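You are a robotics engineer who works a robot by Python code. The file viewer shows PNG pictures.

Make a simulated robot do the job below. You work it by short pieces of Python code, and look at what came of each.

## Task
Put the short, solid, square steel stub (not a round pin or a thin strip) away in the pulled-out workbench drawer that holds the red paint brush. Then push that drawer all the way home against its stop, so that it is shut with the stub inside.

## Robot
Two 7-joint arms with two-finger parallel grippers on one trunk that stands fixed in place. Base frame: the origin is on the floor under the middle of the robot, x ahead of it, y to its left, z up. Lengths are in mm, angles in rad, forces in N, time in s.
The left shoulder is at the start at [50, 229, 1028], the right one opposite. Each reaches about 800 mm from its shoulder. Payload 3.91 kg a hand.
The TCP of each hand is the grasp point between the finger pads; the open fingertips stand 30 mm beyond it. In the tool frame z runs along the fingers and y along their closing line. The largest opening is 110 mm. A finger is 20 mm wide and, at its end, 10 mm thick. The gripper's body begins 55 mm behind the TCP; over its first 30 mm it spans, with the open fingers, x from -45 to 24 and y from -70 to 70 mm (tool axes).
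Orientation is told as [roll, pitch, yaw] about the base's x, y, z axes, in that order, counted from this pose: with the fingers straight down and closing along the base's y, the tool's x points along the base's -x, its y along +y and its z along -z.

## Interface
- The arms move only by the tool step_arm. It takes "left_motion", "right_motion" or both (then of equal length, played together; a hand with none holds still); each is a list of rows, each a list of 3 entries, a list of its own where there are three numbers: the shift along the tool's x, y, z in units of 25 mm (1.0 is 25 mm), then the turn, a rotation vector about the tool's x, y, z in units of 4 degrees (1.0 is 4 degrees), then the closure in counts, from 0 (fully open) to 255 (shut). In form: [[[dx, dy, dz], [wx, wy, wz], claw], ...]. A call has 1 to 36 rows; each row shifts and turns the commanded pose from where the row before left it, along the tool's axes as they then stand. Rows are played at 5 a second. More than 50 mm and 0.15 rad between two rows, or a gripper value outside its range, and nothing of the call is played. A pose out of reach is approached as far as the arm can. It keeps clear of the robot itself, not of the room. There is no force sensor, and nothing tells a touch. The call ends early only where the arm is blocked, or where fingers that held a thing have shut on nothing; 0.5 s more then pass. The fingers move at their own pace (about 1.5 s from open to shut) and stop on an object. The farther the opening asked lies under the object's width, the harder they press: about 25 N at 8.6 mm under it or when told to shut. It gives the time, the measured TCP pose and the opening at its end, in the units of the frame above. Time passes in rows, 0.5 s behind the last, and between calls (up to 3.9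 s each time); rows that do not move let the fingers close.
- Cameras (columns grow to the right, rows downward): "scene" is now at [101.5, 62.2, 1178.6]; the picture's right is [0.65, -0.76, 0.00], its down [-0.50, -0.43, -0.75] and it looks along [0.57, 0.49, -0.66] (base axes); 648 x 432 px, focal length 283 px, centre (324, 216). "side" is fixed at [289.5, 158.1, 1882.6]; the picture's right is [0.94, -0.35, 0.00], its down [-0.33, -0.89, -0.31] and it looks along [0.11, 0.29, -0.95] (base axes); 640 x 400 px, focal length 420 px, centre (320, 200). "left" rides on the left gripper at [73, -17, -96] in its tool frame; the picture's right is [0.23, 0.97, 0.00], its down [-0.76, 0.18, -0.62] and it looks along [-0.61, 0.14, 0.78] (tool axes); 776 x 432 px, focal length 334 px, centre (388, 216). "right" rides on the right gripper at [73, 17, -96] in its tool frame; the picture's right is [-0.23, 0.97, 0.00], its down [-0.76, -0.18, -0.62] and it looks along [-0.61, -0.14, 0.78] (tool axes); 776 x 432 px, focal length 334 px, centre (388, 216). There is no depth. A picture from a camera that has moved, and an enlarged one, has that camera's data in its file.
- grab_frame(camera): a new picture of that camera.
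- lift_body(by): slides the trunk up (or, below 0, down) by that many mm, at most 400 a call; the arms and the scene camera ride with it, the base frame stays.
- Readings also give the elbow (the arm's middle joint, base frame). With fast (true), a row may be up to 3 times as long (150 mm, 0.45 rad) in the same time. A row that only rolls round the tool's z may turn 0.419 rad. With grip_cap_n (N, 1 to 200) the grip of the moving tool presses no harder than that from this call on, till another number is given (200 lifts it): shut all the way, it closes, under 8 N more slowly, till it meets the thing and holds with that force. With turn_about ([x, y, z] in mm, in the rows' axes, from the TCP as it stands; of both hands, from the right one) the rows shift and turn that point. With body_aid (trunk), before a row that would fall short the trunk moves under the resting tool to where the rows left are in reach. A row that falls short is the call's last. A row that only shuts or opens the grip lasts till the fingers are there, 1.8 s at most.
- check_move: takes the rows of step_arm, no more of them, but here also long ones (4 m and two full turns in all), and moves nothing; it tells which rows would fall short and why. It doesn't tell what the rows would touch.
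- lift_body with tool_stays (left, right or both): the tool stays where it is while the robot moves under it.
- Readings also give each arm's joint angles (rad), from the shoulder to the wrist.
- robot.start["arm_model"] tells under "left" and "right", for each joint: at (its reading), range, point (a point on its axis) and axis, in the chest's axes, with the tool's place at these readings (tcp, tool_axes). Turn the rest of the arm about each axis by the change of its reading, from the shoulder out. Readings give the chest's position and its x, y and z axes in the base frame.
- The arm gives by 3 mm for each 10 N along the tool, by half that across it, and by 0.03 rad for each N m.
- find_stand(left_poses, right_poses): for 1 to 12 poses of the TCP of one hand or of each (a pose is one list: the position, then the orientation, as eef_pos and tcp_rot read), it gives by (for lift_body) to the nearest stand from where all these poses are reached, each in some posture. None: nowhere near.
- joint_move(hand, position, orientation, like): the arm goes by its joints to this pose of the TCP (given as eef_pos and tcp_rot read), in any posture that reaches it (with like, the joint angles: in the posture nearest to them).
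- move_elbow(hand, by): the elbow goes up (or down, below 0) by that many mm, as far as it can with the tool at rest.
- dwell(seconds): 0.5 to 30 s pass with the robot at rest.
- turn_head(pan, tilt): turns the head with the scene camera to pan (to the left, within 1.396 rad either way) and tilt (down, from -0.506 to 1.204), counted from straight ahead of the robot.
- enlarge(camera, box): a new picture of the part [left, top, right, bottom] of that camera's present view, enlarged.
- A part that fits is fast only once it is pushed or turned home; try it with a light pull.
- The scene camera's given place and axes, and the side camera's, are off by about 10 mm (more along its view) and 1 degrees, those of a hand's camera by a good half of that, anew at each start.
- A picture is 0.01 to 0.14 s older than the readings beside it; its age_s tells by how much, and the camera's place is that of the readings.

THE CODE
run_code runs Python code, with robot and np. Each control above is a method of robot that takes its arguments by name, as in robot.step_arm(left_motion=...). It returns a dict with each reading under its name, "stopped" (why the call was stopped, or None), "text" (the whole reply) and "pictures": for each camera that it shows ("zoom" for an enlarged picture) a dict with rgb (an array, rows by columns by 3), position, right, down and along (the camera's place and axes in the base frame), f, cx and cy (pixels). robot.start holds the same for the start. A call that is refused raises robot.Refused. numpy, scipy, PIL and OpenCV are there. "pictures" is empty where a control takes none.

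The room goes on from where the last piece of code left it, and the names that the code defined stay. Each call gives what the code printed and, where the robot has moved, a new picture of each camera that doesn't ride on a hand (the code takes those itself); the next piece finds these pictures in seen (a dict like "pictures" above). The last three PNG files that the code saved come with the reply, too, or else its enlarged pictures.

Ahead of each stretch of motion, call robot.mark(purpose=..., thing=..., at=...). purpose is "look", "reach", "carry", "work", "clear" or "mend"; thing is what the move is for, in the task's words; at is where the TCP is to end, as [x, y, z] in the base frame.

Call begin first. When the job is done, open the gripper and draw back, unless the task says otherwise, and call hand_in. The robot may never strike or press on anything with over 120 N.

Request:
begin()

```text
The code runs in /workdir/runs/start0.
time_s: 0.0
left_eef_pos: [340.4, 410.6, 1106.2]
left_tcp_rot: [0.0, -0.003, 0.002]
left_opening: 109.9
left_joint angles: [0.049, 2.182, 0.332, 1.691, 2.244, -1.813, 0.298]
left_elbow: [58.8, 478.2, 1212.2]
right_eef_pos: [350.3, 40.9, 1182.2]
right_tcp_rot: [0.0, 0.0, 0.001]
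right_opening: 110.0
right_joint angles: [2.278, 0.026, -1.34, 1.176, -0.949, 2.011, -1.765]
right_elbow: [282.0, -218.6, 1233.5]
trunk travel left (down, up): [-248.0, 255.0]
chest position: [0.0, 0.0, 1028.0]
chest axes: [[1.0, 0.0002, 0.0], [-0.0002, 1.0, 0.0], [0.0, 0.0, 1.0]]
head pan, tilt: [0.71, 0.724]
at 0 s; pictures: scene, side
```

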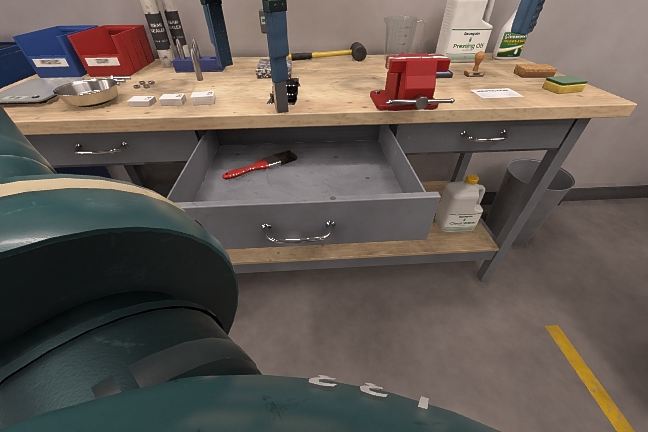

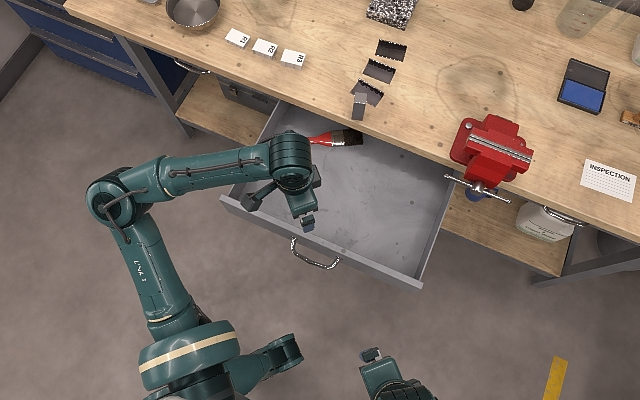

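```python
from PIL import Image
print(robot.start.keys())
for k,v in robot.start['pictures'].items():
    print(k,{a:b for a,b in v.items() if a!='rgb'})
print(robot.start['arm_model'])
r=robot.enlarge(camera='scene',box=[220,20,360,130])
r=robot.enlarge(camera='side',box=[310,20,450,140])
r=robot.enlarge(camera='scene',box=[100,0,260,120])
```

```text
dict_keys(['stopped', 'text', 'time_s', 'left_eef_pos', 'left_tcp_rot', 'left_opening', 'left_joint angles', 'left_elbow', 'right_eef_pos', 'right_tcp_rot', 'right_opening', 'right_joint angles', 'right_elbow', 'trunk travel left (down, up)', 'chest position', 'chest axes', 'head pan, tilt', 'pictures', 'arm_model'])
scene {'position': array([ 101.5,   62.2, 1178.6]), 'right': array([ 0.6524, -0.7579,  0.    ]), 'down': array([-0.502 , -0.4321, -0.7492]), 'along': array([ 0.5678,  0.4887, -0.6624]), 'f': 282.6, 'cx': 324.0, 'cy': 216.0, 'age_s': 0.124}
right {'position': array([ 275.2,   57.4, 1278.6]), 'right': array([ 2.270e-01,  9.739e-01, -8.000e-04]), 'down': array([ 0.7615, -0.1771,  0.6236]), 'along': array([ 0.6071, -0.1421, -0.7818]), 'f': 334.3, 'cx': 388.0, 'cy': 216.0, 'age_s': 0.123}
left {'position': array([ 267.5,  393.6, 1202.2]), 'right': array([-2.297e-01,  9.732e-01, -1.000e-04]), 'down': array([0.7604, 0.1796, 0.6241]), 'along': array([ 0.6074,  0.1433, -0.7813]), 'f': 334.3, 'cx': 388.0, 'cy': 216.0, 'age_s': 0.138}
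side {'position': array([ 289.5,  158.1, 1882.6]), 'right': array([ 0.9363, -0.3511,  0.    ]), 'down': array([-0.334 , -0.8906, -0.3087]), 'along': array([ 0.1084,  0.289 , -0.9512]), 'f': 419.9, 'cx': 320.0, 'cy': 200.0, 'age_s': 0.12}
{'left': {'at': [0.04817, 2.18201, 0.33179, 1.69105, 2.24537, -1.8134, 0.29845], 'range': [[-1.15192, 2.96706], [-0.40143, 2.56563], [-2.56563, 2.56563], [0.03491, 2.51327], [-2.86234, 2.86234], [-2.00713, 2.00713], [-3.00197, 3.00197]], 'point': [[50.0, 164.6, 0.0], [50.0, 229.0, 0.0], [47.4, 305.2, 53.3], [60.1, 479.1, 183.9], [150.8, 467.7, 219.2], [340.2, 409.8, 268.3], [340.2, 409.8, 213.3]], 'axis': [[0.0, -1.0, 0.0], [0.9988, 0.0, 0.0482], [0.0277, -0.819, -0.5731], [0.3627, 0.5425, -0.7577], [-0.9281, 0.2838, -0.241], [-0.2923, -0.9563, -0.0004], [-0.0009, -0.0001, 1.0]], 'slides': [False, False, False, False, False, False, False], 'tcp': [340.3, 409.8, 78.3], 'tool_axes': [[-1.0, -0.0017, -0.0009], [-0.0017, 1.0, 0.0001], [0.0009, 0.0001, -1.0]]}, 'right': {'at': [2.27818, 0.02635, -1.34041, 1.17565, -0.95016, 2.00992, -1.76383], 'range': [[-1.15192, 2.96706], [-0.40143, 2.56563], [-2.56563, 2.56563], [0.03491, 2.51327], [-2.86234, 2.86234], [-2.00713, 2.00713], [-3.00197, 3.00197]], 'point': [[50.0, -164.6, 0.0], [50.0, -229.0, 0.0], [120.7, -231.5, 60.4], [283.0, -217.7, 205.2], [314.6, -140.5, 256.6], [350.0, 40.7, 343.4], [350.1, 40.7, 288.4]], 'axis': [[0.0, -1.0, 0.0], [0.6499, 0.0, -0.7601], [0.7598, -0.0264, 0.6496], [-0.6373, -0.2283, 0.736], [0.1736, 0.8881, 0.4257], [-0.9814, 0.1918, -0.0001], [0.0002, 0.0005, -1.0]], 'slides': [False, False, False, False, False, False, False], 'tcp': [350.1, 40.8, 153.4], 'tool_axes': [[-1.0, 0.0001, -0.0002], [0.0001, 1.0, 0.0005], [0.0002, 0.0005, -1.0]]}}
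at 0 s; pictures: 002_zoom.png, 003_zoom.png, 004_zoom.png
```

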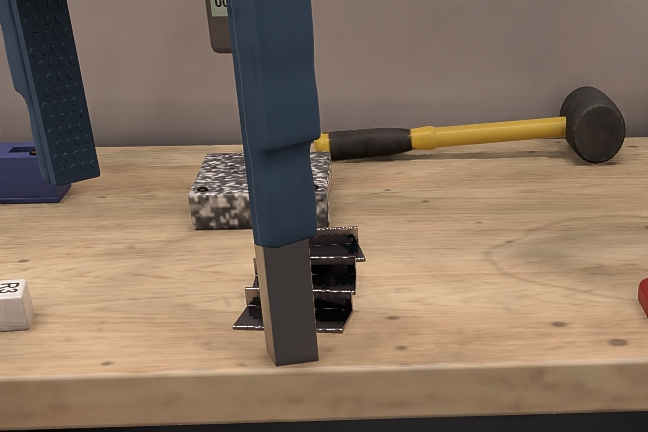

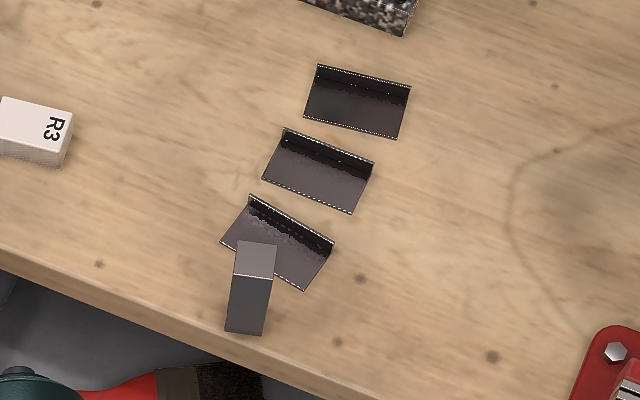

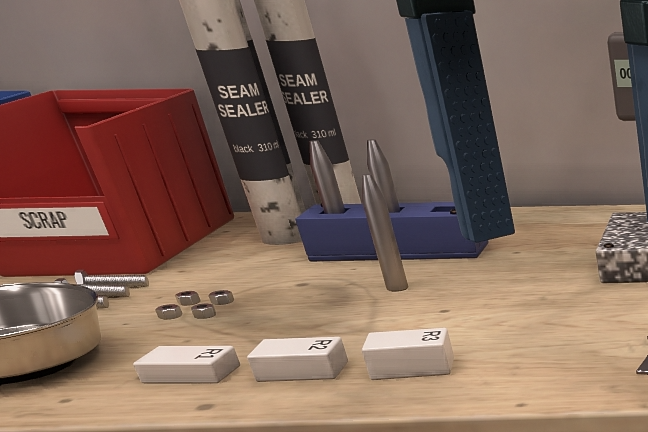

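```python
P={}
for c in ['left','right','scene','side']:
    r=robot.grab_frame(camera=c); P[c]=r['pictures'][c]
    print(c,{a:b for a,b in P[c].items() if a!='rgb'})
def save(p,n,s=1):
    im=Image.fromarray(p['rgb']); im=im.resize((im.width*s,im.height*s),Image.LANCZOS); im.save(n)
save(P['left'],'l.png',2);save(P['right'],'r.png',2);save(P['side'],'s.png',2)
```

```text
left {'position': array([ 267.5,  393.6, 1202.2]), 'right': array([-2.297e-01,  9.732e-01, -1.000e-04]), 'down': array([0.7604, 0.1796, 0.6241]), 'along': array([ 0.6074,  0.1433, -0.7813]), 'f': 334.3, 'cx': 388.0, 'cy': 216.0, 'age_s': 0.138}
right {'position': array([ 275.2,   57.4, 1278.6]), 'right': array([ 2.270e-01,  9.739e-01, -8.000e-04]), 'down': array([ 0.7615, -0.1771,  0.6236]), 'along': array([ 0.6071, -0.1421, -0.7818]), 'f': 334.3, 'cx': 388.0, 'cy': 216.0, 'age_s': 0.123}
scene {'position': array([ 101.5,   62.2, 1178.6]), 'right': array([ 0.6524, -0.7579,  0.    ]), 'down': array([-0.502 , -0.4321, -0.7492]), 'along': array([ 0.5678,  0.4887, -0.6624]), 'f': 282.6, 'cx': 324.0, 'cy': 216.0, 'age_s': 0.124}
side {'position': array([ 289.5,  158.1, 1882.6]), 'right': array([ 0.9363, -0.3511,  0.    ]), 'down': array([-0.334 , -0.8906, -0.3087]), 'along': array([ 0.1084,  0.289 , -0.9512]), 'f': 419.9, 'cx': 320.0, 'cy': 200.0, 'age_s': 0.12}
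at 0 s; pictures: l.png, r.png, s.png
```

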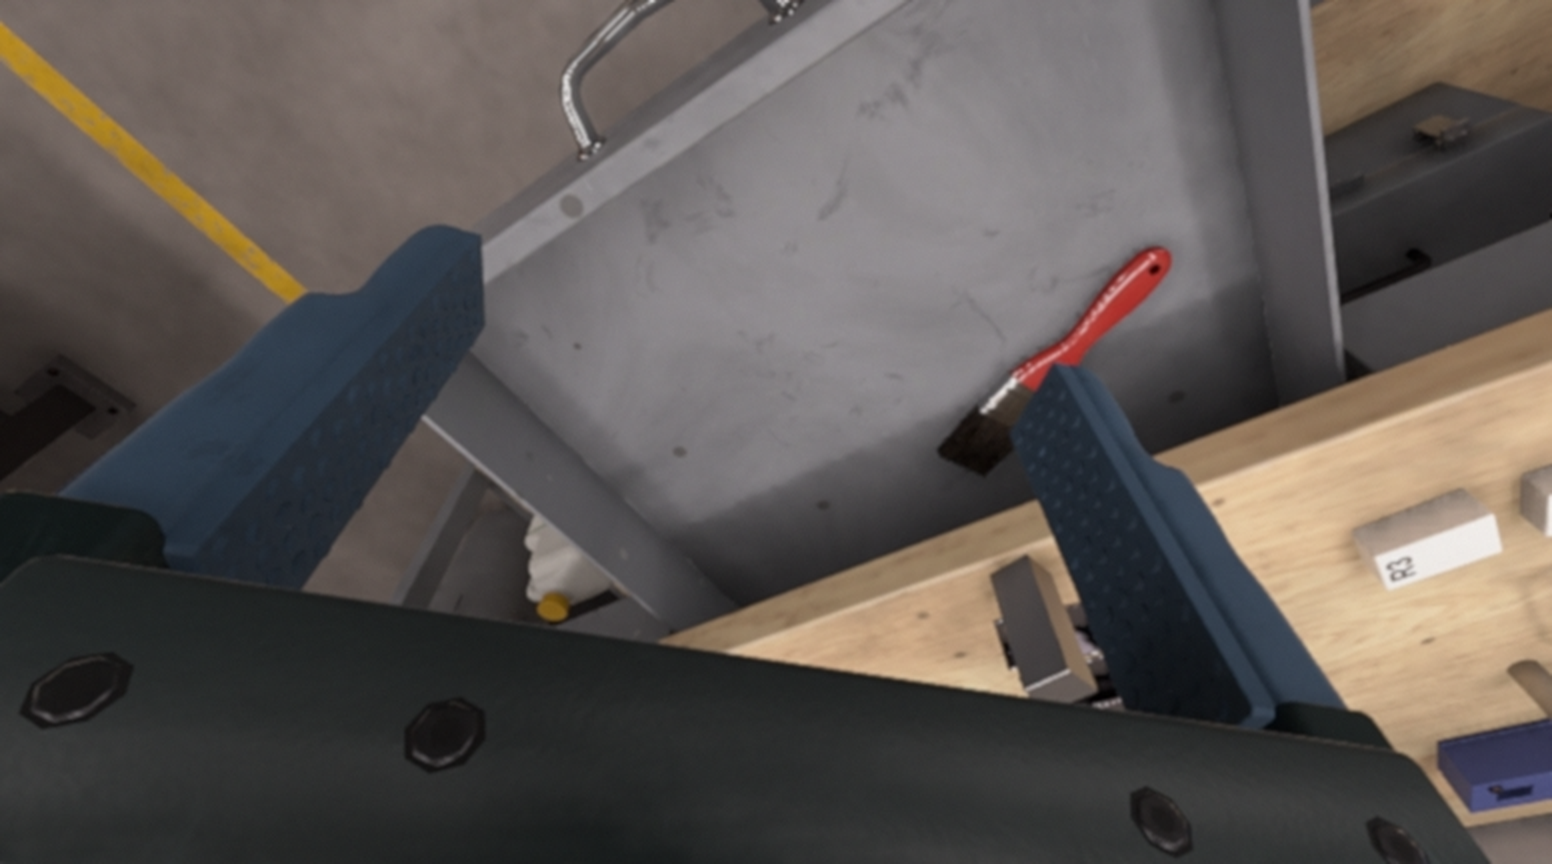

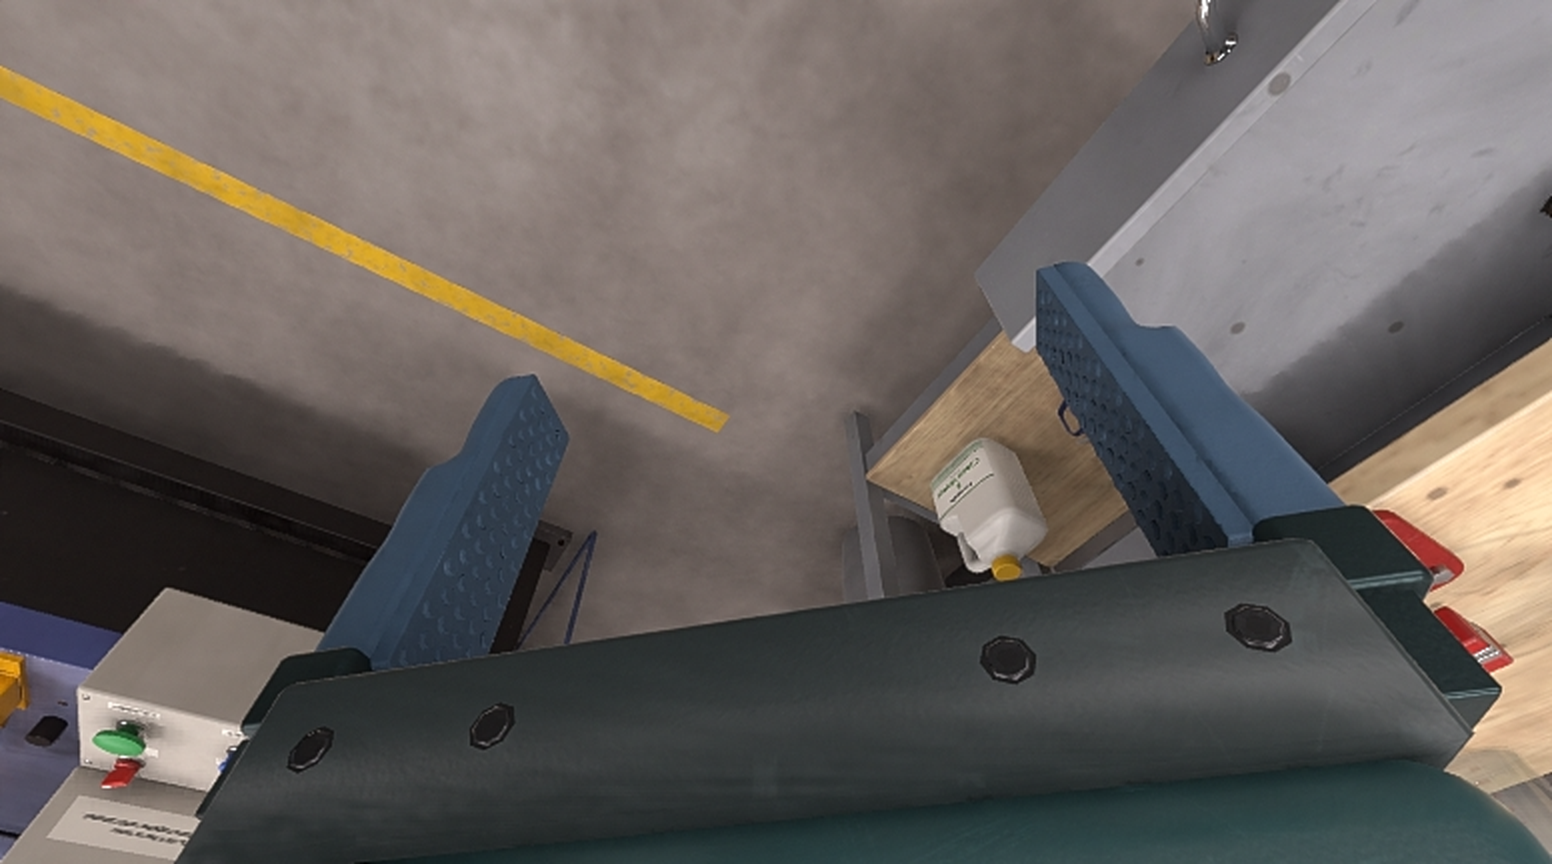

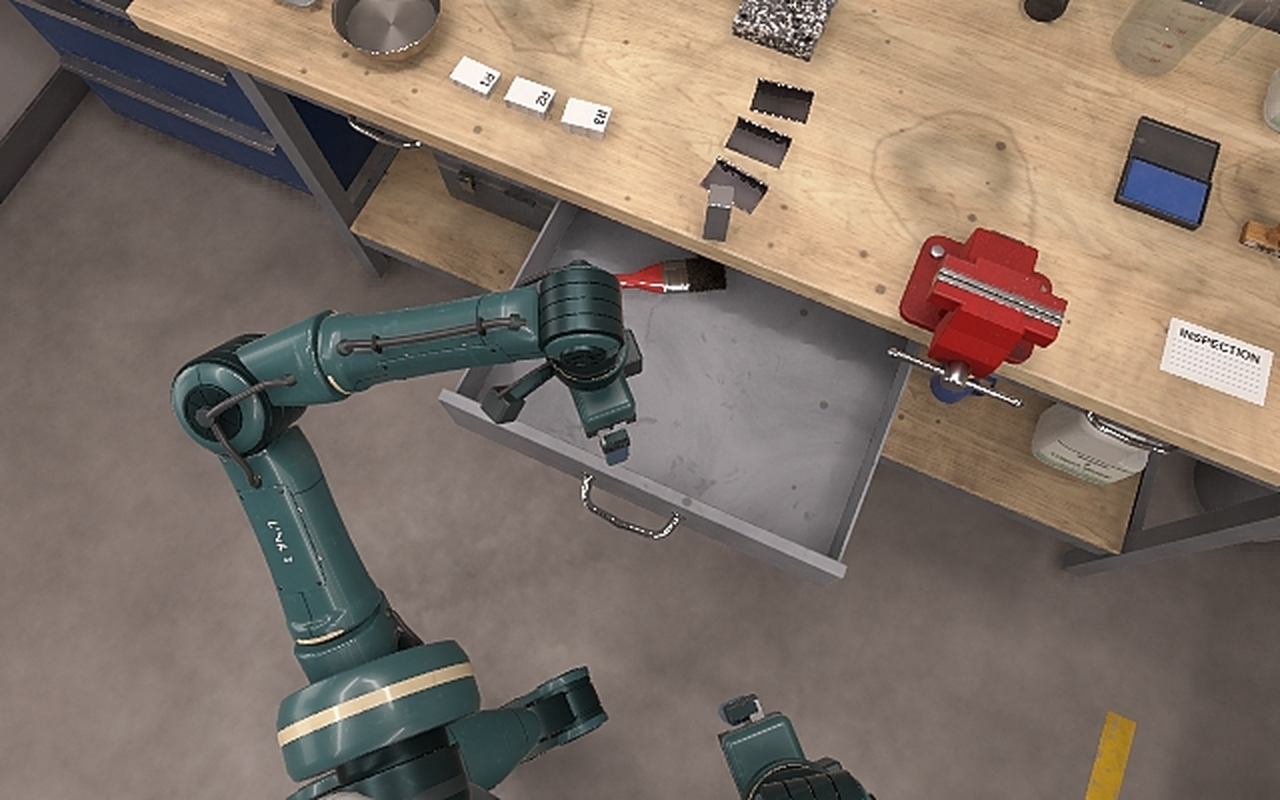

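```python
Z={}
def zoom(c,box,name):
    r=robot.enlarge(camera=c,box=box); Z[name]=r['pictures']['zoom']; Image.fromarray(Z[name]['rgb']).save(name+'.png')
    print(name,{a:b for a,b in Z[name].items() if a!='rgb'},Z[name]['rgb'].shape)
zoom('left',[460,265,600,365],'ls')
zoom('side',[340,85,380,125],'ss')
zoom('scene',[255,70,310,120],'cs')
```

```text
ls {'position': array([ 267.5,  393.6, 1202.2]), 'right': array([-2.297e-01,  9.732e-01, -1.000e-04]), 'down': array([0.7604, 0.1796, 0.6241]), 'along': array([ 0.6074,  0.1433, -0.7813]), 'f': 1444.2, 'cx': -225.4, 'cy': -211.7, 'age_s': 0.138} (432, 776, 3)
ss {'position': array([ 289.5,  158.1, 1882.6]), 'right': array([ 0.9363, -0.3511,  0.    ]), 'down': array([-0.334 , -0.8906, -0.3087]), 'along': array([ 0.1084,  0.289 , -0.9512]), 'f': 4198.6, 'cx': -80.0, 'cy': 1150.0, 'age_s': 0.12} (400, 640, 3)
cs {'position': array([ 101.5,   62.2, 1178.6]), 'right': array([ 0.6524, -0.7579,  0.    ]), 'down': array([-0.502 , -0.4321, -0.7492]), 'along': array([ 0.5678,  0.4887, -0.6624]), 'f': 2441.7, 'cx': 682.6, 'cy': 1261.4, 'age_s': 0.124} (432, 648, 3)
at 0 s; pictures: ls.png, ss.png, cs.png
```

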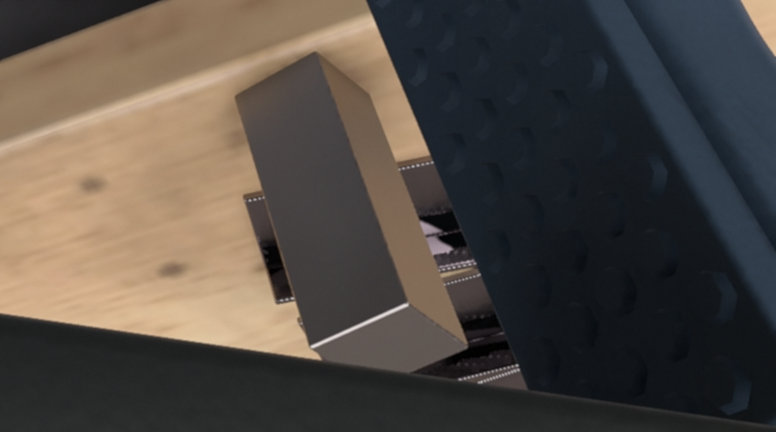

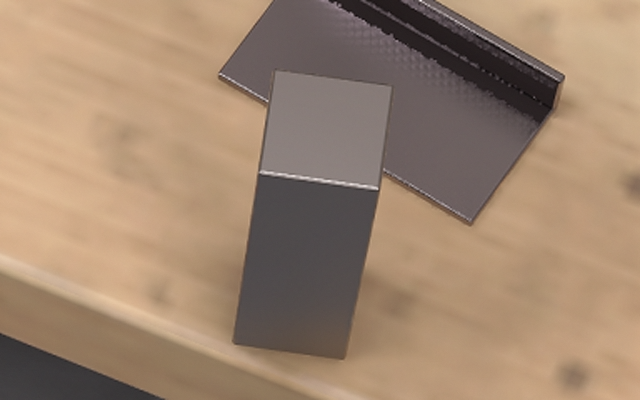

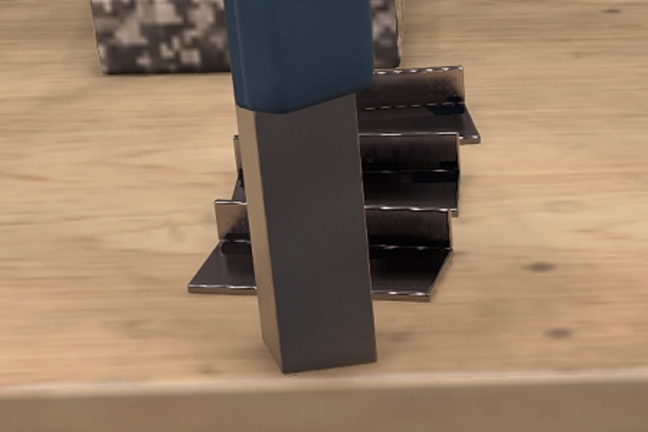

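```python
def ray(p,u,v):
    d=p['along']+p['right']*(u-p['cx'])/p['f']+p['down']*(v-p['cy'])/p['f']; return np.array(p['position'],float),d/np.linalg.norm(d)
def tri(*obs):
    A=np.zeros((3,3));b=np.zeros(3);R=[ray(*o) for o in obs]
    for o,d in R:
        M=np.eye(3)-np.outer(d,d);A+=M;b+=M@o
    X=np.linalg.solve(A,b)
    return X.round(1),[round(float(np.linalg.norm(np.cross(X-o,d))),1) for o,d in R]
def onz(p,u,v,z):
    o,d=ray(p,u,v); return (o+d*(z-o[2])/d[2]).round(1)
def proj(p,X):
    d=np.array(X)-p['position']; w=d@p['along']; return np.array([p['cx']+p['f']*(d@p['right'])/w,p['cy']+p['f']*(d@p['down'])/w])
ls,ss,cs=Z['ls'],Z['ss'],Z['cs']
print('base L',tri((ls,317,52),(ss,233,343),(cs,282,374)))
print('base R',tri((ls,235,97),(ss,344,359),(cs,377,362)))
print('base Lback',tri((ls,371,95),(cs,263,337)))
print('top L',tri((ls,408,305),(ss,260,172)))
print('top R',tri((ls,311,347),(ss,379,188)))
print('top Lback',tri((ls,467,346),(ss,274,70)))
zoom('side',[210,180,350,285],'sd1')
zoom('side',[320,210,440,300],'sd2')
zoom('scene',[160,110,450,260],'cd')
```

```text
base L (array([565.5, 634.4, 896.4]), [5.8, 8.7, 11.4])
base R (array([590.9, 619.1, 896.6]), [5.4, 8.9, 10.9])
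base Lback (array([612.4, 687.3, 875.2]), [4.2, 4.2])
top L (array([553.8, 628.3, 997. ]), [1.2, 1.2])
top R (array([579.2, 614.4, 996.1]), [1.4, 1.4])
top Lback (array([567.6, 652.9, 997.2]), [1.3, 1.3])
sd1 {'position': array([ 289.5,  158.1, 1882.6]), 'right': array([ 0.9363, -0.3511,  0.    ]), 'down': array([-0.334 , -0.8906, -0.3087]), 'along': array([ 0.1084,  0.289 , -0.9512]), 'f': 1599.5, 'cx': 472.4, 'cy': 76.2, 'age_s': 0.12} (400, 640, 3)
sd2 {'position': array([ 289.5,  158.1, 1882.6]), 'right': array([ 0.9363, -0.3511,  0.    ]), 'down': array([-0.334 , -0.8906, -0.3087]), 'along': array([ 0.1084,  0.289 , -0.9512]), 'f': 1866.1, 'cx': 53.3, 'cy': -44.4, 'age_s': 0.12} (400, 640, 3)
cd {'position': array([ 101.5,   62.2, 1178.6]), 'right': array([ 0.6524, -0.7579,  0.    ]), 'down': array([-0.502 , -0.4321, -0.7492]), 'along': array([ 0.5678,  0.4887, -0.6624]), 'f': 631.5, 'cx': 366.5, 'cy': 285.3, 'age_s': 0.124} (432, 648, 3)
at 0 s; pictures: sd1.png, sd2.png, cd.png
```

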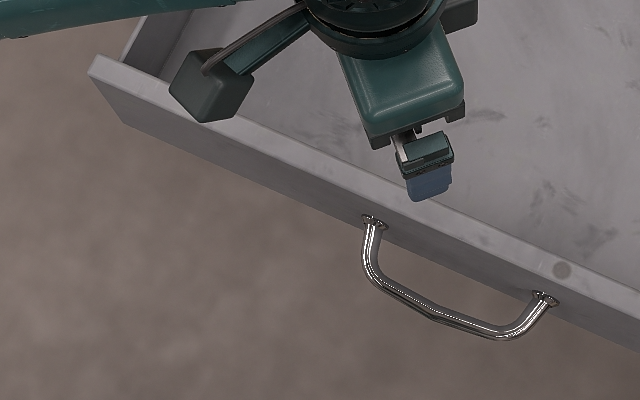

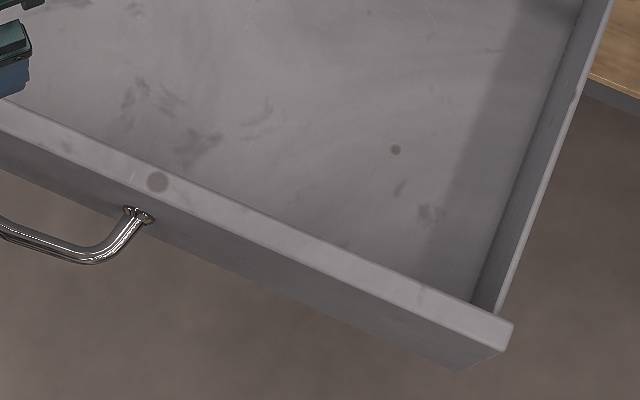

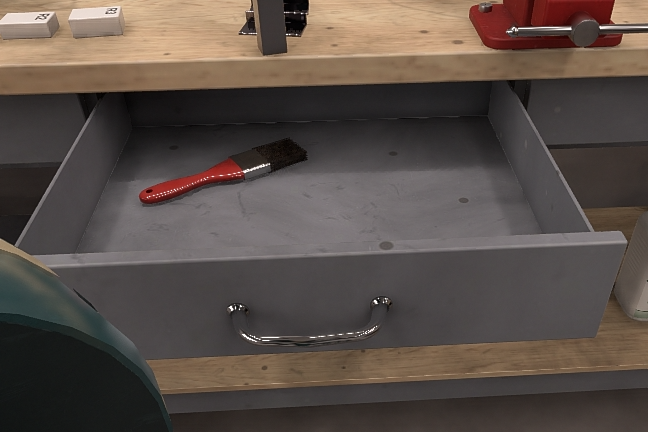

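```python
zoom('scene',[195,20,315,100],'cf')
zoom('scene',[480,0,570,60],'cf2')
zoom('side',[340,325,430,385],'sf2')
```

```text
cf {'position': array([ 101.5,   62.2, 1178.6]), 'right': array([ 0.6524, -0.7579,  0.    ]), 'down': array([-0.502 , -0.4321, -0.7492]), 'along': array([ 0.5678,  0.4887, -0.6624]), 'f': 1526.0, 'cx': 696.6, 'cy': 1058.4, 'age_s': 0.124} (432, 648, 3)
cf2 {'position': array([ 101.5,   62.2, 1178.6]), 'right': array([ 0.6524, -0.7579,  0.    ]), 'down': array([-0.502 , -0.4321, -0.7492]), 'along': array([ 0.5678,  0.4887, -0.6624]), 'f': 2034.7, 'cx': -1123.2, 'cy': 1555.2, 'age_s': 0.124} (432, 648, 3)
sf2 {'position': array([ 289.5,  158.1, 1882.6]), 'right': array([ 0.9363, -0.3511,  0.    ]), 'down': array([-0.334 , -0.8906, -0.3087]), 'along': array([ 0.1084,  0.289 , -0.9512]), 'f': 2799.1, 'cx': -113.3, 'cy': -833.3, 'age_s': 0.12} (400, 640, 3)
at 0 s; pictures: cf.png, cf2.png, sf2.png
```

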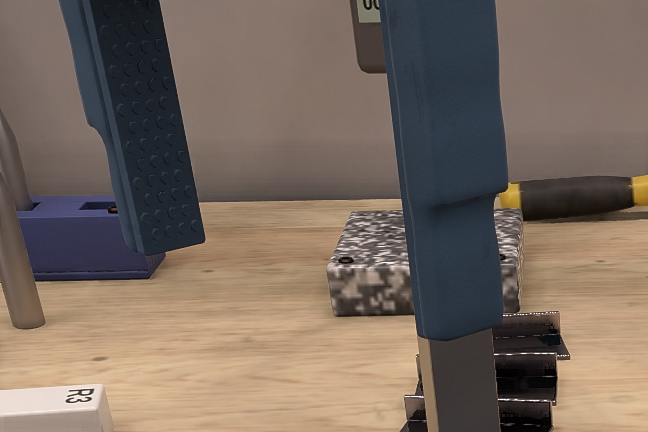

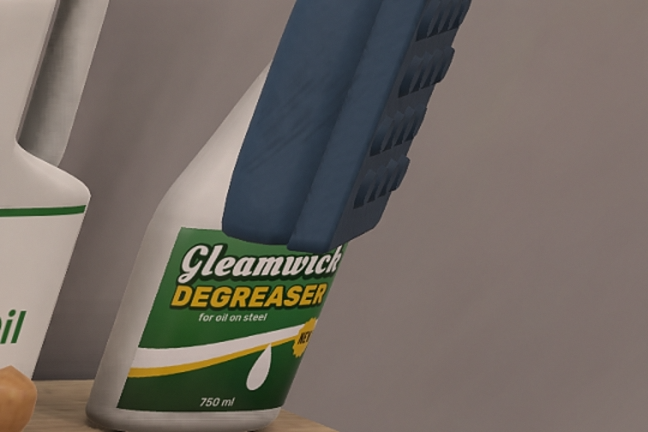

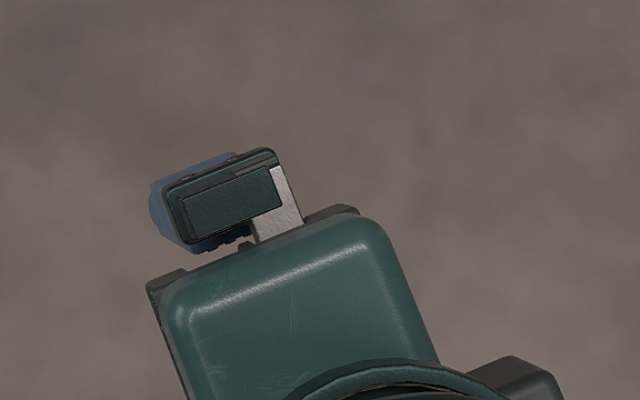

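```python
from scipy.spatial.transform import Rotation as Rot
from scipy.optimize import least_squares
R0=np.diag([-1.,1,-1])
def Rof(rpy): return Rot.from_euler('xyz',rpy).as_matrix()@R0
def rpyof(R): return Rot.from_matrix(R@R0.T).as_euler('xyz')
def dbl(p):
    q=dict(p); q['f']=p['f']*2;q['cx']=p['cx']*2;q['cy']=p['cy']*2; return q
V={'L':('left',dbl(P['left'])),'R':('right',dbl(P['right'])),'S':('side',dbl(P['side'])),'C':('scene',P['scene'])}
for n in ['ss','sd1','sd2','sf2']: V[n]=('side',Z[n])
for n in ['cs','cd','cf','cf2']: V[n]=('scene',Z[n])
V['ls']=('left',Z['ls'])
OBS={
'spotF':[('sd1',562,270),('cd',386,245),('L',571,206),('R',1279,83)],
'spotA':[('S',823.5,405),('cd',463,200),('L',680,452),('R',1238,328)],
'spotB':[('S',804,313),('cd',393,154),('L',823,505),('R',1396,327)],
'spotC':[('sd2',396,150),('L',577,346),('R',1139,262)],
'spotD':[('cd',174,147),('L',1177,396)],
'hole':[('cd',150,192),('L',1154,269)],
'hR':[('sd1',545,298),('cd',381,303),('L',590,150),('R',1220,48)],
'hL':[('sd1',375,222),('cd',237,310),('L',785,8)],
'fTR':[('sd2',504,351),('cd',627,242),('R',1012,343)],
'fBR':[('sd2',457,371),('cd',596,336),('R',976,275)],
'b1':[('ls',92,185),('cs',558,333),('ss',573,375)],
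'b2':[('ls',172,269),('cs',541,267),('ss',636,184)],
'b3':[('S',880,289),('R',1437,494),('cd',458,42)],
'baseL':[('ls',317,52),('ss',233,343),('cs',282,374)],
'baseR':[('ls',235,97),('ss',344,359),('cs',377,362)],
'baseLb':[('ls',371,95),('cs',263,337)],
'topL':[('ls',408,305),('ss',260,172)],
'topR':[('ls',311,347),('ss',379,188)],
'topLb':[('ls',467,346),('ss',274,70)],
'y1':[('S',1108,712),('C',546,326),('R',729,416)],
'y2':[('S',1136,722),('C',558,325),('R',720,433)],
}
pl=np.array(robot.start['left_eef_pos']);Rl=Rof(robot.start['left_tcp_rot'])
pr=np.array(robot.start['right_eef_pos']);Rr=Rof(robot.start['right_tcp_rot'])
for t in [[10,55,30],[-10,55,30],[10,-55,30],[-10,-55,30],[10,-65,30],[-10,-65,30]]:
    X=pl+Rl@t; print(t,'cf',proj(Z['cf'],X).round(),'L',proj(V['L'][1],X).round(),'sd1',proj(Z['sd1'],X).round(),'R',proj(V['R'][1],pr+Rr@t).round(),'cf2',proj(Z['cf2'],pr+Rr@t).round())
for k,o in OBS.items(): print(k,tri(*[(V[n][1],u,v) for n,u,v in o]))
```

```text
[10, 55, 30] cf [ 92. 237.] L [1029.  351.] sd1 [343.   5.] R [1039.  250.] cf2 [440. 179.]
[-10, 55, 30] cf [158. 222.] L [991. 421.] sd1 [378.  -8.] R [1038.  336.] cf2 [488. 153.]
[10, -55, 30] cf [371. 321.] L [514. 241.] sd1 [413. 191.] R [530. 358.] cf2 [2631.  375.]
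[-10, -55, 30] cf [438. 301.] L [515. 328.] sd1 [449. 177.] R [567. 427.] cf2 [2504.  320.]
[10, -65, 30] cf [400. 329.] L [461. 230.] sd1 [419. 208.] R [488. 366.] cf2 [2935.  403.]
[-10, -65, 30] cf [467. 309.] L [466. 319.] sd1 [456. 195.] R [529. 434.] cf2 [2775.  343.]
spotF (array([416.9, 319. , 860. ]), [6.7, 5.3, 3.9, 3.9])
spotA (array([664.9, 398.6, 745.7]), [7.8, 5.2, 0.5, 3.1])
spotB (array([700.2, 540.2, 742.1]), [8.7, 8.0, 2.7, 1.9])
spotC (array([575.6, 305.3, 745.4]), [5.6, 2.2, 4.9])
spotD (array([527.8, 808.3, 725.2]), [10.7, 10.7])
hole (array([419.3, 704. , 747.4]), [11.3, 11.3])
hR (array([406.3, 314.8, 803.6]), [6.5, 6.2, 4.9, 5.1])
hL (array([315.1, 405.6, 807.2]), [4.8, 11.1, 7.0])
fTR (array([557.3, 170. , 858.9]), [4.2, 0.3, 4.0])
fBR (array([555.2, 169.6, 749.5]), [5.7, 1.4, 4.4])
b1 (array([644.6, 592.5, 896.8]), [4.6, 9.8, 8.8])
b2 (array([683.6, 638.1, 897. ]), [5.4, 11.3, 9.9])
b3 (array([750.4, 483.7, 894.6]), [8.5, 2.2, 6.7])
baseL (array([565.5, 634.4, 896.4]), [5.8, 8.7, 11.4])
baseR (array([590.9, 619.1, 896.6]), [5.4, 8.9, 10.9])
baseLb (array([612.4, 687.3, 875.2]), [4.2, 4.2])
topL (array([553.8, 628.3, 997. ]), [1.2, 1.2])
topR (array([579.2, 614.4, 996.1]), [1.4, 1.4])
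topLb (array([567.6, 652.9, 997.2]), [1.3, 1.3])
y1 (array([1170.5, -263.5,   28.7]), [8.2, 6.1, 3.7])
y2 (array([1220.2, -302.9,   18.8]), [8.0, 8.3, 4.6])
at 0 s; pictures: none, as the robot has not moved
```

```python
zoom('left',[190,100,290,180],'lf1')
zoom('left',[480,165,580,245],'lf2')
zoom('right',[480,115,580,195],'rf2')
```

```text
lf1 {'position': array([ 267.5,  393.6, 1202.2]), 'right': array([-2.297e-01,  9.732e-01, -1.000e-04]), 'down': array([0.7604, 0.1796, 0.6241]), 'along': array([ 0.6074,  0.1433, -0.7813]), 'f': 1805.3, 'cx': 1187.2, 'cy': 626.4, 'age_s': 0.138} (432, 776, 3)
lf2 {'position': array([ 267.5,  393.6, 1202.2]), 'right': array([-2.297e-01,  9.732e-01, -1.000e-04]), 'down': array([0.7604, 0.1796, 0.6241]), 'along': array([ 0.6074,  0.1433, -0.7813]), 'f': 1805.3, 'cx': -378.8, 'cy': 275.4, 'age_s': 0.138} (432, 776, 3)
rf2 {'position': array([ 275.2,   57.4, 1278.6]), 'right': array([ 2.270e-01,  9.739e-01, -8.000e-04]), 'down': array([ 0.7615, -0.1771,  0.6236]), 'along': array([ 0.6071, -0.1421, -0.7818]), 'f': 1805.3, 'cx': -378.8, 'cy': 545.4, 'age_s': 0.123} (432, 776, 3)
at 0 s; pictures: lf1.png, lf2.png, rf2.png
```

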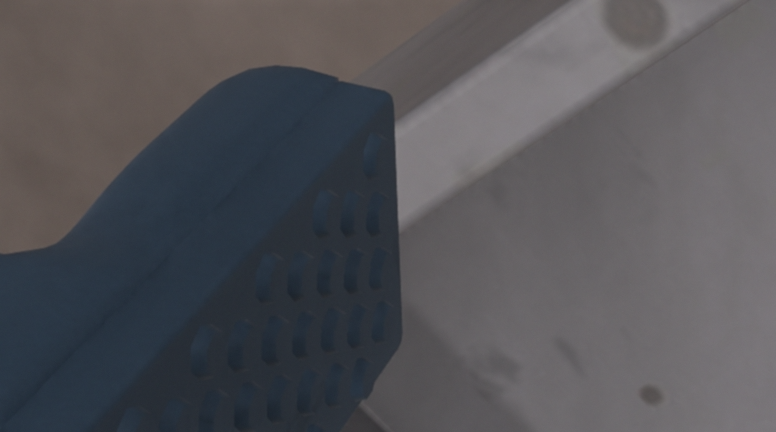

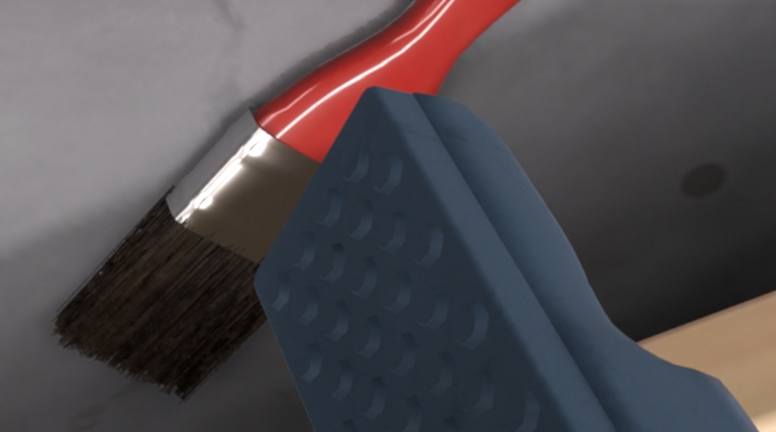

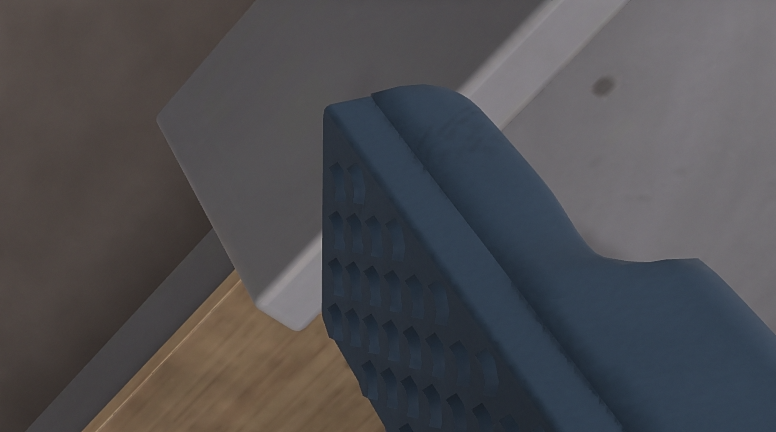

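```python
V['lf1']=('left',Z['lf1']);V['lf2']=('left',Z['lf2']);V['rf2']=('right',Z['rf2'])
# finger pad corners: (view,u,v,hand,sx,sy)
FO=[('lf1',393,92,'l',1,-1),('lf1',402,342,'l',-1,-1),('lf2',368,86,'l',1,1),('lf2',252,283,'l',-1,1),
('rf2',324,106,'r',1,1),('rf2',323,323,'r',-1,1),('R',535,375,'r',1,-1),('R',571,437,'r',-1,-1),
('cf',144,255,'l',1,1),('cf',206,242,'l',-1,1),('cf2',330,251,'r',1,1),('cf2',378,228,'r',-1,1)]
CN=['left','right','scene','side']
def corr(p,c6):
    q=dict(p);B=np.array([p['right'],p['down'],p['along']]).T
    q['position']=np.array(p['position'])+B@c6[:3];B2=B@Rot.from_rotvec(c6[3:]).as_matrix()
    q['right'],q['down'],q['along']=B2.T;return q
F0={'left':334.3,'right':334.3,'scene':282.6,'side':419.9}
def fit(extra=None):
    names=list(OBS)
    X0=np.array([tri(*[(V[n][1],u,v) for n,u,v in OBS[k]])[0] for k in names])
    def res(x):
        C={c:x[6*i:6*i+6] for i,c in enumerate(CN)};g=x[24:27];X=dict(zip(names,x[27:].reshape(-1,3)));r=[]
        W={n:corr(p,C[c]) for n,(c,p) in V.items()}
        for k in names:
            for n,u,v in OBS[k]: r+=list((proj(W[n],X[k])-[u,v])*F0[V[n][0]]/W[n]['f']/0.5)
        for n,u,v,h,sx,sy in FO:
            t=g*[sx,sy,1];Xf=pl+Rl@t if h=='l' else pr+Rr@t
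            r+=list((proj(W[n],Xf)-[u,v])*F0[V[n][0]]/W[n]['f']/1.0)
        for c in CN:
            s=0.6 if c in('left','right') else 1
            r+=list(C[c]/(s*np.array([7,7,13,.012,.012,.012])))
        r+=list((g-[9.5,56,30])/[1,1,1])
        for grp in (['spotA','spotB','spotC','spotD'],['b1','b2','b3','baseL','baseR','baseLb'],['topL','topR','topLb'],['hR','hL'],['spotF','fTR']):
            zz=np.array([X[k][2] for k in grp]);r+=list((zz-zz.mean())/0.5)
        for a,b in(('baseL','topL'),('baseR','topR'),('baseLb','topLb'),('fTR','fBR')): r+=list((X[a][:2]-X[b][:2])/0.7)
        r+=[X['y1'][2]/2,X['y2'][2]/2]
        return np.array(r)
    s=least_squares(res,np.r_[np.zeros(24),9.5,56,30,X0.ravel()],loss='soft_l1',x_scale='jac')
    x=s.x;C={c:x[6*i:6*i+6] for i,c in enumerate(CN)};X=dict(zip(names,x[27:].reshape(-1,3)))
    print('cost',s.cost,'max',np.abs(s.fun).max(),'g',x[24:27])
    for c in CN: print(c,C[c][:3].round(1),np.degrees(C[c][3:]).round(2))
    for k in names: print(k,X[k].round(1))
    return C,X
C,X=fit()
W={n:corr(p,C[c]) for n,(c,p) in V.items()}
```

```text
cost 12.713129991249964 max 1.7630281683311524 g [ 9.7389533  56.00345704 29.82033758]
left [ 1.4 -2.8 11.4] [-0.12 -0.29 -0.73]
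right [-0.3 -2.3 -5.2] [ 0.11 -0.03  0.18]
scene [ -1.5   6.1 -18.5] [ 0.15 -0.55 -0.31]
side [-1.   1.7 -0.4] [-0.1   0.3   0.17]
spotF [416.3 320.4 857.5]
spotA [664.1 399.  744.8]
spotB [696.1 539.  744.8]
spotC [576.2 304.7 744.8]
spotD [505.  783.2 744.8]
hole [407.3 692.8 756.9]
hR [406.1 315.9 800. ]
hL [314.6 406.2 800.2]
fTR [556.8 168.7 857.4]
fBR [556.8 168.7 742.8]
b1 [640.  590.8 898.1]
b2 [678.7 636.1 898.1]
b3 [747.4 483.  898.2]
baseL [560.7 631.7 898.2]
baseR [586.1 616.9 898.2]
baseLb [574.9 657.  898.3]
topL [560.8 631.6 982.7]
topR [586.  617.  982.7]
topLb [574.9 656.8 982.6]
y1 [ 1.1882e+03 -2.7330e+02  3.0000e-01]
y2 [ 1.2323e+03 -3.1170e+02 -2.0000e-01]
at 0 s; pictures: none, as the robot has not moved
```

```python
zoom('scene',[360,105,480,215],'cr')
zoom('scene',[130,110,250,215],'cl')
zoom('left',[590,0,776,230],'ll')
for n,c in (('cr','scene'),('cl','scene'),('ll','left')): V[n]=(c,Z[n]);W[n]=corr(Z[n],C[c])
```

```text
cr {'position': array([ 101.5,   62.2, 1178.6]), 'right': array([ 0.6524, -0.7579,  0.    ]), 'down': array([-0.502 , -0.4321, -0.7492]), 'along': array([ 0.5678,  0.4887, -0.6624]), 'f': 1109.8, 'cx': -53.0, 'cy': 435.9, 'age_s': 0.124} (432, 648, 3)
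cl {'position': array([ 101.5,   62.2, 1178.6]), 'right': array([ 0.6524, -0.7579,  0.    ]), 'down': array([-0.502 , -0.4321, -0.7492]), 'along': array([ 0.5678,  0.4887, -0.6624]), 'f': 1162.7, 'cx': 875.3, 'cy': 436.1, 'age_s': 0.124} (432, 648, 3)
ll {'position': array([ 267.5,  393.6, 1202.2]), 'right': array([-2.297e-01,  9.732e-01, -1.000e-04]), 'down': array([0.7604, 0.1796, 0.6241]), 'along': array([ 0.6074,  0.1433, -0.7813]), 'f': 627.9, 'cx': 47.2, 'cy': 405.7, 'age_s': 0.138} (432, 776, 3)
at 0 s; pictures: cr.png, cl.png, ll.png
```

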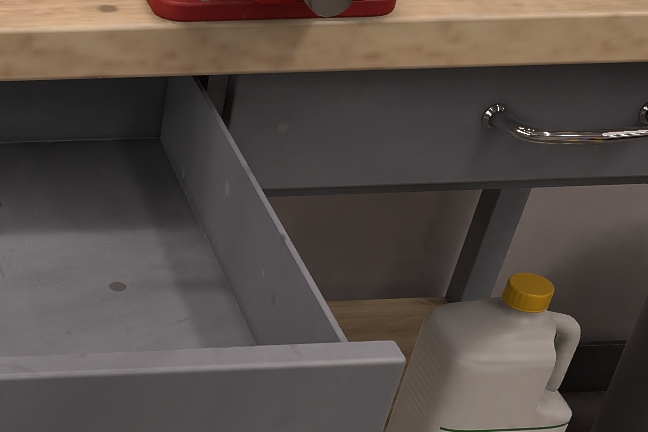

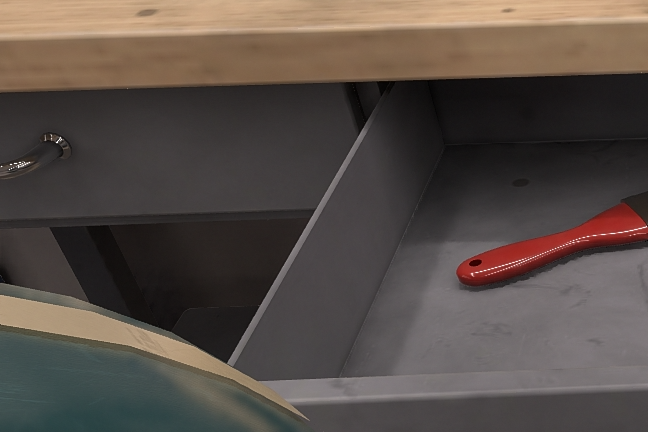

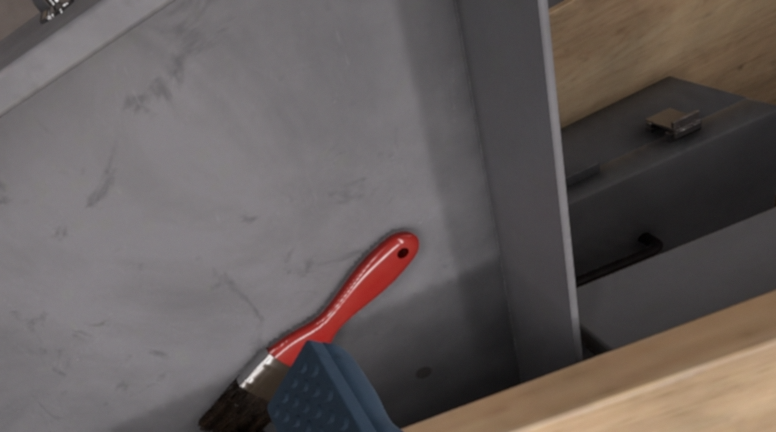

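```python
fTL=onz(W['sd1'],87,73,857.4);print('fTL',fTL)
tv=fTL-X['fTR'];tv[2]=0;print('width',np.linalg.norm(tv));tv/=np.linalg.norm(tv);nv=np.array([tv[1],-tv[0],0]);print('yaw',np.degrees(np.arctan2(nv[1],nv[0])))
def ntz(p): return np.array([p@nv,p@tv,p[2]]).round(1)
def B(n,t,z): return n*nv+t*tv+np.array([0,0,z])
for k in ['fTR','hR','hL','spotF','hole','baseL','baseR']: print(k,ntz(X[k]))
print('fTL',ntz(fTL),'inner',ntz(onz(W['sd1'],98,55,857.4)))
print('bench edge',[ntz(onz(W[n],u,v,898.2)) for n,u,v in[('cr',0,35),('cr',647,19),('cl',0,40),('cl',647,23),('ss',0,262),('ls',0,152)]])
print('bench under',[ntz(onz(W[n],u,v,860)) for n,u,v in[('cr',0,81),('cr',647,62),('cl',0,92),('cl',647,73),('ss',0,333),('ls',0,65)]])
print('neighbour bottom',[ntz(onz(W[n],u,v,742.8)) for n,u,v in[('cr',270,190),('cr',640,178),('cl',10,222),('cl',310,211),('ll',580,287),('ll',775,207)]])
print('neighbour handle',[ntz(onz(W[n],u,v,800)) for n,u,v in[('cr',494,116),('cl',56,146)]])
for z in (835,845,855):
    print(z,'wall top L',[ntz(onz(W[n],u,v,z)) for n,u,v in[('cl',232,365),('cl',386,95),('ll',542,5),('ll',579,355),('S',557,205)]],'R',[ntz(onz(W[n],u,v,z)) for n,u,v in[('cr',345,341),('cr',199,80),('sd2',497,312),('sd2',611,0)]])
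print('bar',ntz(onz(W['sd1'],437,313,800)),ntz(onz(W['cd'],308,340,800)),ntz(tri((W['sd1'],437,313),(W['cd'],308,340))[0]))
print('brush',[ntz(onz(W['cd'],u,v,752)) for u,v in[(307,158),(290,139),(245,180)]])
print('back',ntz(onz(W['cr'],161,138,744.8)),ntz(onz(W['cl'],445,145,744.8)))
print('vice handle',ntz(tri((W['S'],893,352),(W['cd'],513,31))[0]))
stub=(X['topR']+X['topLb'])/2;print(stub,ntz(stub))
```

```text
fTL [167.4 558.4 857.4]
width 550.9257806662196
yaw 44.976454084717595
fTR [ 513.1 -274.2  857.4]
hR [510.6 -63.6 800. ]
hL [509.6  65.  800.2]
spotF [520.9 -67.6 857.5]
hole [777.8 202.2 756.9]
baseL [843.1  50.6 898.2]
baseR [850.7  22.1 898.2]
fTL [513.1 276.7 857.4] inner [527.4 276.  857.4]
bench edge [array([ 826.8, -106. ,  898.2]), array([ 824.2, -550. ,  898.2]), array([828.9, 468.8, 898.2]), array([828.1,  73.5, 898.2]), array([839.4, 116. , 898.2]), array([838.7, -53.2, 898.2])]
bench under [array([ 841.1, -108.6,  860. ]), array([ 841.6, -575.9,  860. ]), array([840.1, 492.7, 860. ]), array([840.4,  79.5, 860. ]), array([839.7, 115.2, 860. ]), array([842.6, -50.4, 860. ])]
neighbour bottom [array([ 884.4, -335.4,  742.8]), array([ 883.5, -643.3,  742.8]), array([880.5, 561.9, 742.8]), array([881.6, 346.7, 742.8]), array([889.3, 318.7, 742.8]), array([888.5, 442.3, 742.8])]
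neighbour handle [array([ 886.4, -502.9,  800. ]), array([883.7, 504.7, 800. ])]
835 wall top L [array([570.7, 263.4, 835. ]), array([873.7, 264. , 835. ]), array([625.7, 266.3, 835. ]), array([860.7, 267.2, 835. ]), array([840.6, 268.3, 835. ])] R [array([ 558.9, -264.9,  835. ]), array([ 889.6, -264.7,  835. ]), array([ 535.9, -268.1,  835. ]), array([ 733.9, -266.9,  835. ])]
845 wall top L [array([557.2, 255.2, 845. ]), array([851.6, 255.7, 845. ]), array([621.4, 261.3, 845. ]), array([849.8, 262.1, 845. ]), array([835.6, 264.9, 845. ])] R [array([ 545.8, -258.1,  845. ]), array([ 867. , -257.9,  845. ]), array([ 533.8, -266.4,  845. ]), array([ 729.8, -265.3,  845. ])]
855 wall top L [array([543.7, 247.1, 855. ]), array([829.5, 247.5, 855. ]), array([617.1, 256.3, 855. ]), array([838.9, 257.2, 855. ]), array([830.6, 261.4, 855. ])] R [array([ 532.7, -251.2,  855. ]), array([ 844.5, -251.1,  855. ]), array([ 531.6, -264.7,  855. ]), array([ 725.9, -263.6,  855. ])]
bar [ 4.708e+02 -7.000e-01  8.000e+02] [470.    1.7 800. ] [4.711e+02 6.000e-01 7.988e+02]
brush [array([856.4,   8.5, 752. ]), array([911. ,  32.8, 752. ]), array([806. ,  87.7, 752. ])]
back [ 976.9 -265.6  744.8] [976.3 267.5 744.8]
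vice handle [ 771.3 -223.4  945. ]
[580.48729028 636.92168341 982.63125198] [860.8  40.3 982.6]
at 0 s; pictures: none, as the robot has not moved
```

```python
def Rty(th,yaw): return Rof([0,-np.radians(th),np.radians(yaw)])
print(Rty(80,60.3).round(2))
def rows_from(p,R,poses):
    out=[]
    for q,S,c in poses:
        out.append([list(map(float,R.T@(q-p)/25)),list(map(float,np.degrees(Rot.from_matrix(R.T@S).as_rotvec())/4)),float(c)]);p,R=q,S
    return out
sc=np.array([580.5,636.9,940.5])
for th in (70,80,85):
    Rg=Rty(th,60.3);g=sc-21*Rg[:,2];pre=g-75*Rg[:,2]
    seq=[(pre,Rg,80),(g,Rg,80),(g+[0,0,25],Rg,80),(B(740,20,960),Rty(th-30,55),80),(B(690,10,880),Rty(th-85,47),80),(B(685,10,781),Rty(th-90,45),80),
         (B(660,10,910),Rty(0,45),80),(B(480,0,930),Rty(25,45),80),(B(460,0,860),Rty(35,45),80),(B(490,0,842),Rty(35,45),80),(B(680,0,838),Rty(50,45),80),(B(862,0,833),Rty(50,45),80)]
    print(th,robot.check_move(left_motion=rows_from(pl,Rl,seq))['text'])
```

```text
[[-0.09 -0.87  0.49]
 [-0.15  0.5   0.86]
 [-0.98 -0.   -0.17]]
70 left hand would fall short: row 6, 9 (row 6: joint 1, 5 at its end (1 is at the shoulder); short by 8.0 mm and 0.017 rad; another posture of the arm reaches the last pose; with body_aid the robot looks for a place from which the rows are in reach)
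80 left hand would fall short: row 9 (row 9: joint 4 at its end (1 is at the shoulder); short by 43.0 mm and 0.105 rad; another posture of the arm reaches the last pose; with body_aid the robot looks for a place from which the rows are in reach)
85 left hand would fall short: row 9, 10 (row 9: joint 4 at its end (1 is at the shoulder); short by 43.0 mm and 0.105 rad; another posture of the arm reaches the last pose; with body_aid the robot looks for a place from which the rows are in reach)
at 0 s; pictures: scene, side
```

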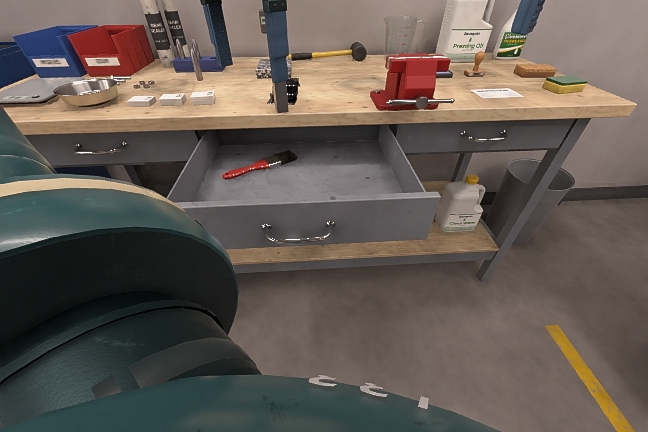

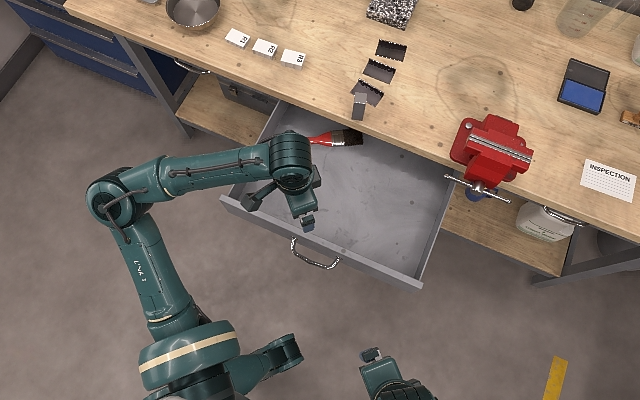

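```python
M=robot.start['arm_model']['left']
def fk(q,cz=1028):
    T=np.eye(4);pts=[]
    for i in range(7):
        a=np.array(M['axis'][i]);p=np.array(M['point'][i]);pts.append(T[:3,:3]@p+T[:3,3])
        Ri=Rot.from_rotvec(a/np.linalg.norm(a)*(q[i]-M['at'][i])).as_matrix();Ti=np.eye(4);Ti[:3,:3]=Ri;Ti[:3,3]=p-Ri@p;T=T@Ti
    return T[:3,:3]@M['tcp']+T[:3,3]+[0,0,cz],T[:3,:3]@np.array(M['tool_axes']).T,np.array(pts)+[0,0,cz]
for q4 in (0.035,.3,1,2,2.3,2.51):
    q=list(M['at']);q[3]=q4;pts=fk(q)[2];print(q4,np.linalg.norm(pts[5]-pts[1]))
from math import comb
def bez(ctrl,s):
    n=len(ctrl)-1;return sum(comb(n,i)*s**i*(1-s)**(n-i)*np.array(c,float) for i,c in enumerate(ctrl))
def ease(x): x=np.clip(x,0,1);return x*x*(3-2*x)
def slerp(Ra,Rb,s): return Ra@Rot.from_rotvec(s*Rot.from_matrix(Ra.T@Rb).as_rotvec()).as_matrix()
def stats(rows): print(len(rows),'max mm',max(np.linalg.norm(r[0])*25 for r in rows),'max rad',max(np.radians(np.linalg.norm(r[1])*4) for r in rows))
Rg=Rty(80,60.3);g=sc-21*Rg[:,2];pre=g-60*Rg[:,2]
N=19
path1=[(bez([pl,pre-70*Rg[:,2]+[0,0,15],pre],ease(i/N)),slerp(Rl,Rg,ease(i/N)),95*ease(i/N)) for i in range(1,N+1)]
rows=rows_from(pl,Rl,path1);stats(rows)
rest=[(g,Rg,80),(g+[0,0,25],Rg,80),(B(740,20,960),Rty(50,55),80),(B(690,10,880),Rty(-5,47),80),(B(685,10,781),Rty(-10,45),80),
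 (B(660,10,910),Rty(0,45),80),(B(490,0,925),Rty(10,45),80),(B(480,0,858),Rty(15,45),80),(B(496,0,858),Rty(15,45),80),(B(680,0,845),Rty(40,45),80),(B(862,0,833),Rty(55,45),80)]
print(robot.check_move(left_motion=rows_from(pl,Rl,path1+rest))['text'])
```

```text
0.035 610.5277939793348
0.3 609.057721435125
1 554.4747145864294
2 363.3351490321266
2.3 285.84165294474496
2.51 227.68762903519334
19 max mm 26.264397691903913 max rad 0.13331988454404564
every row is in reach
at 0 s; pictures: scene, side
```

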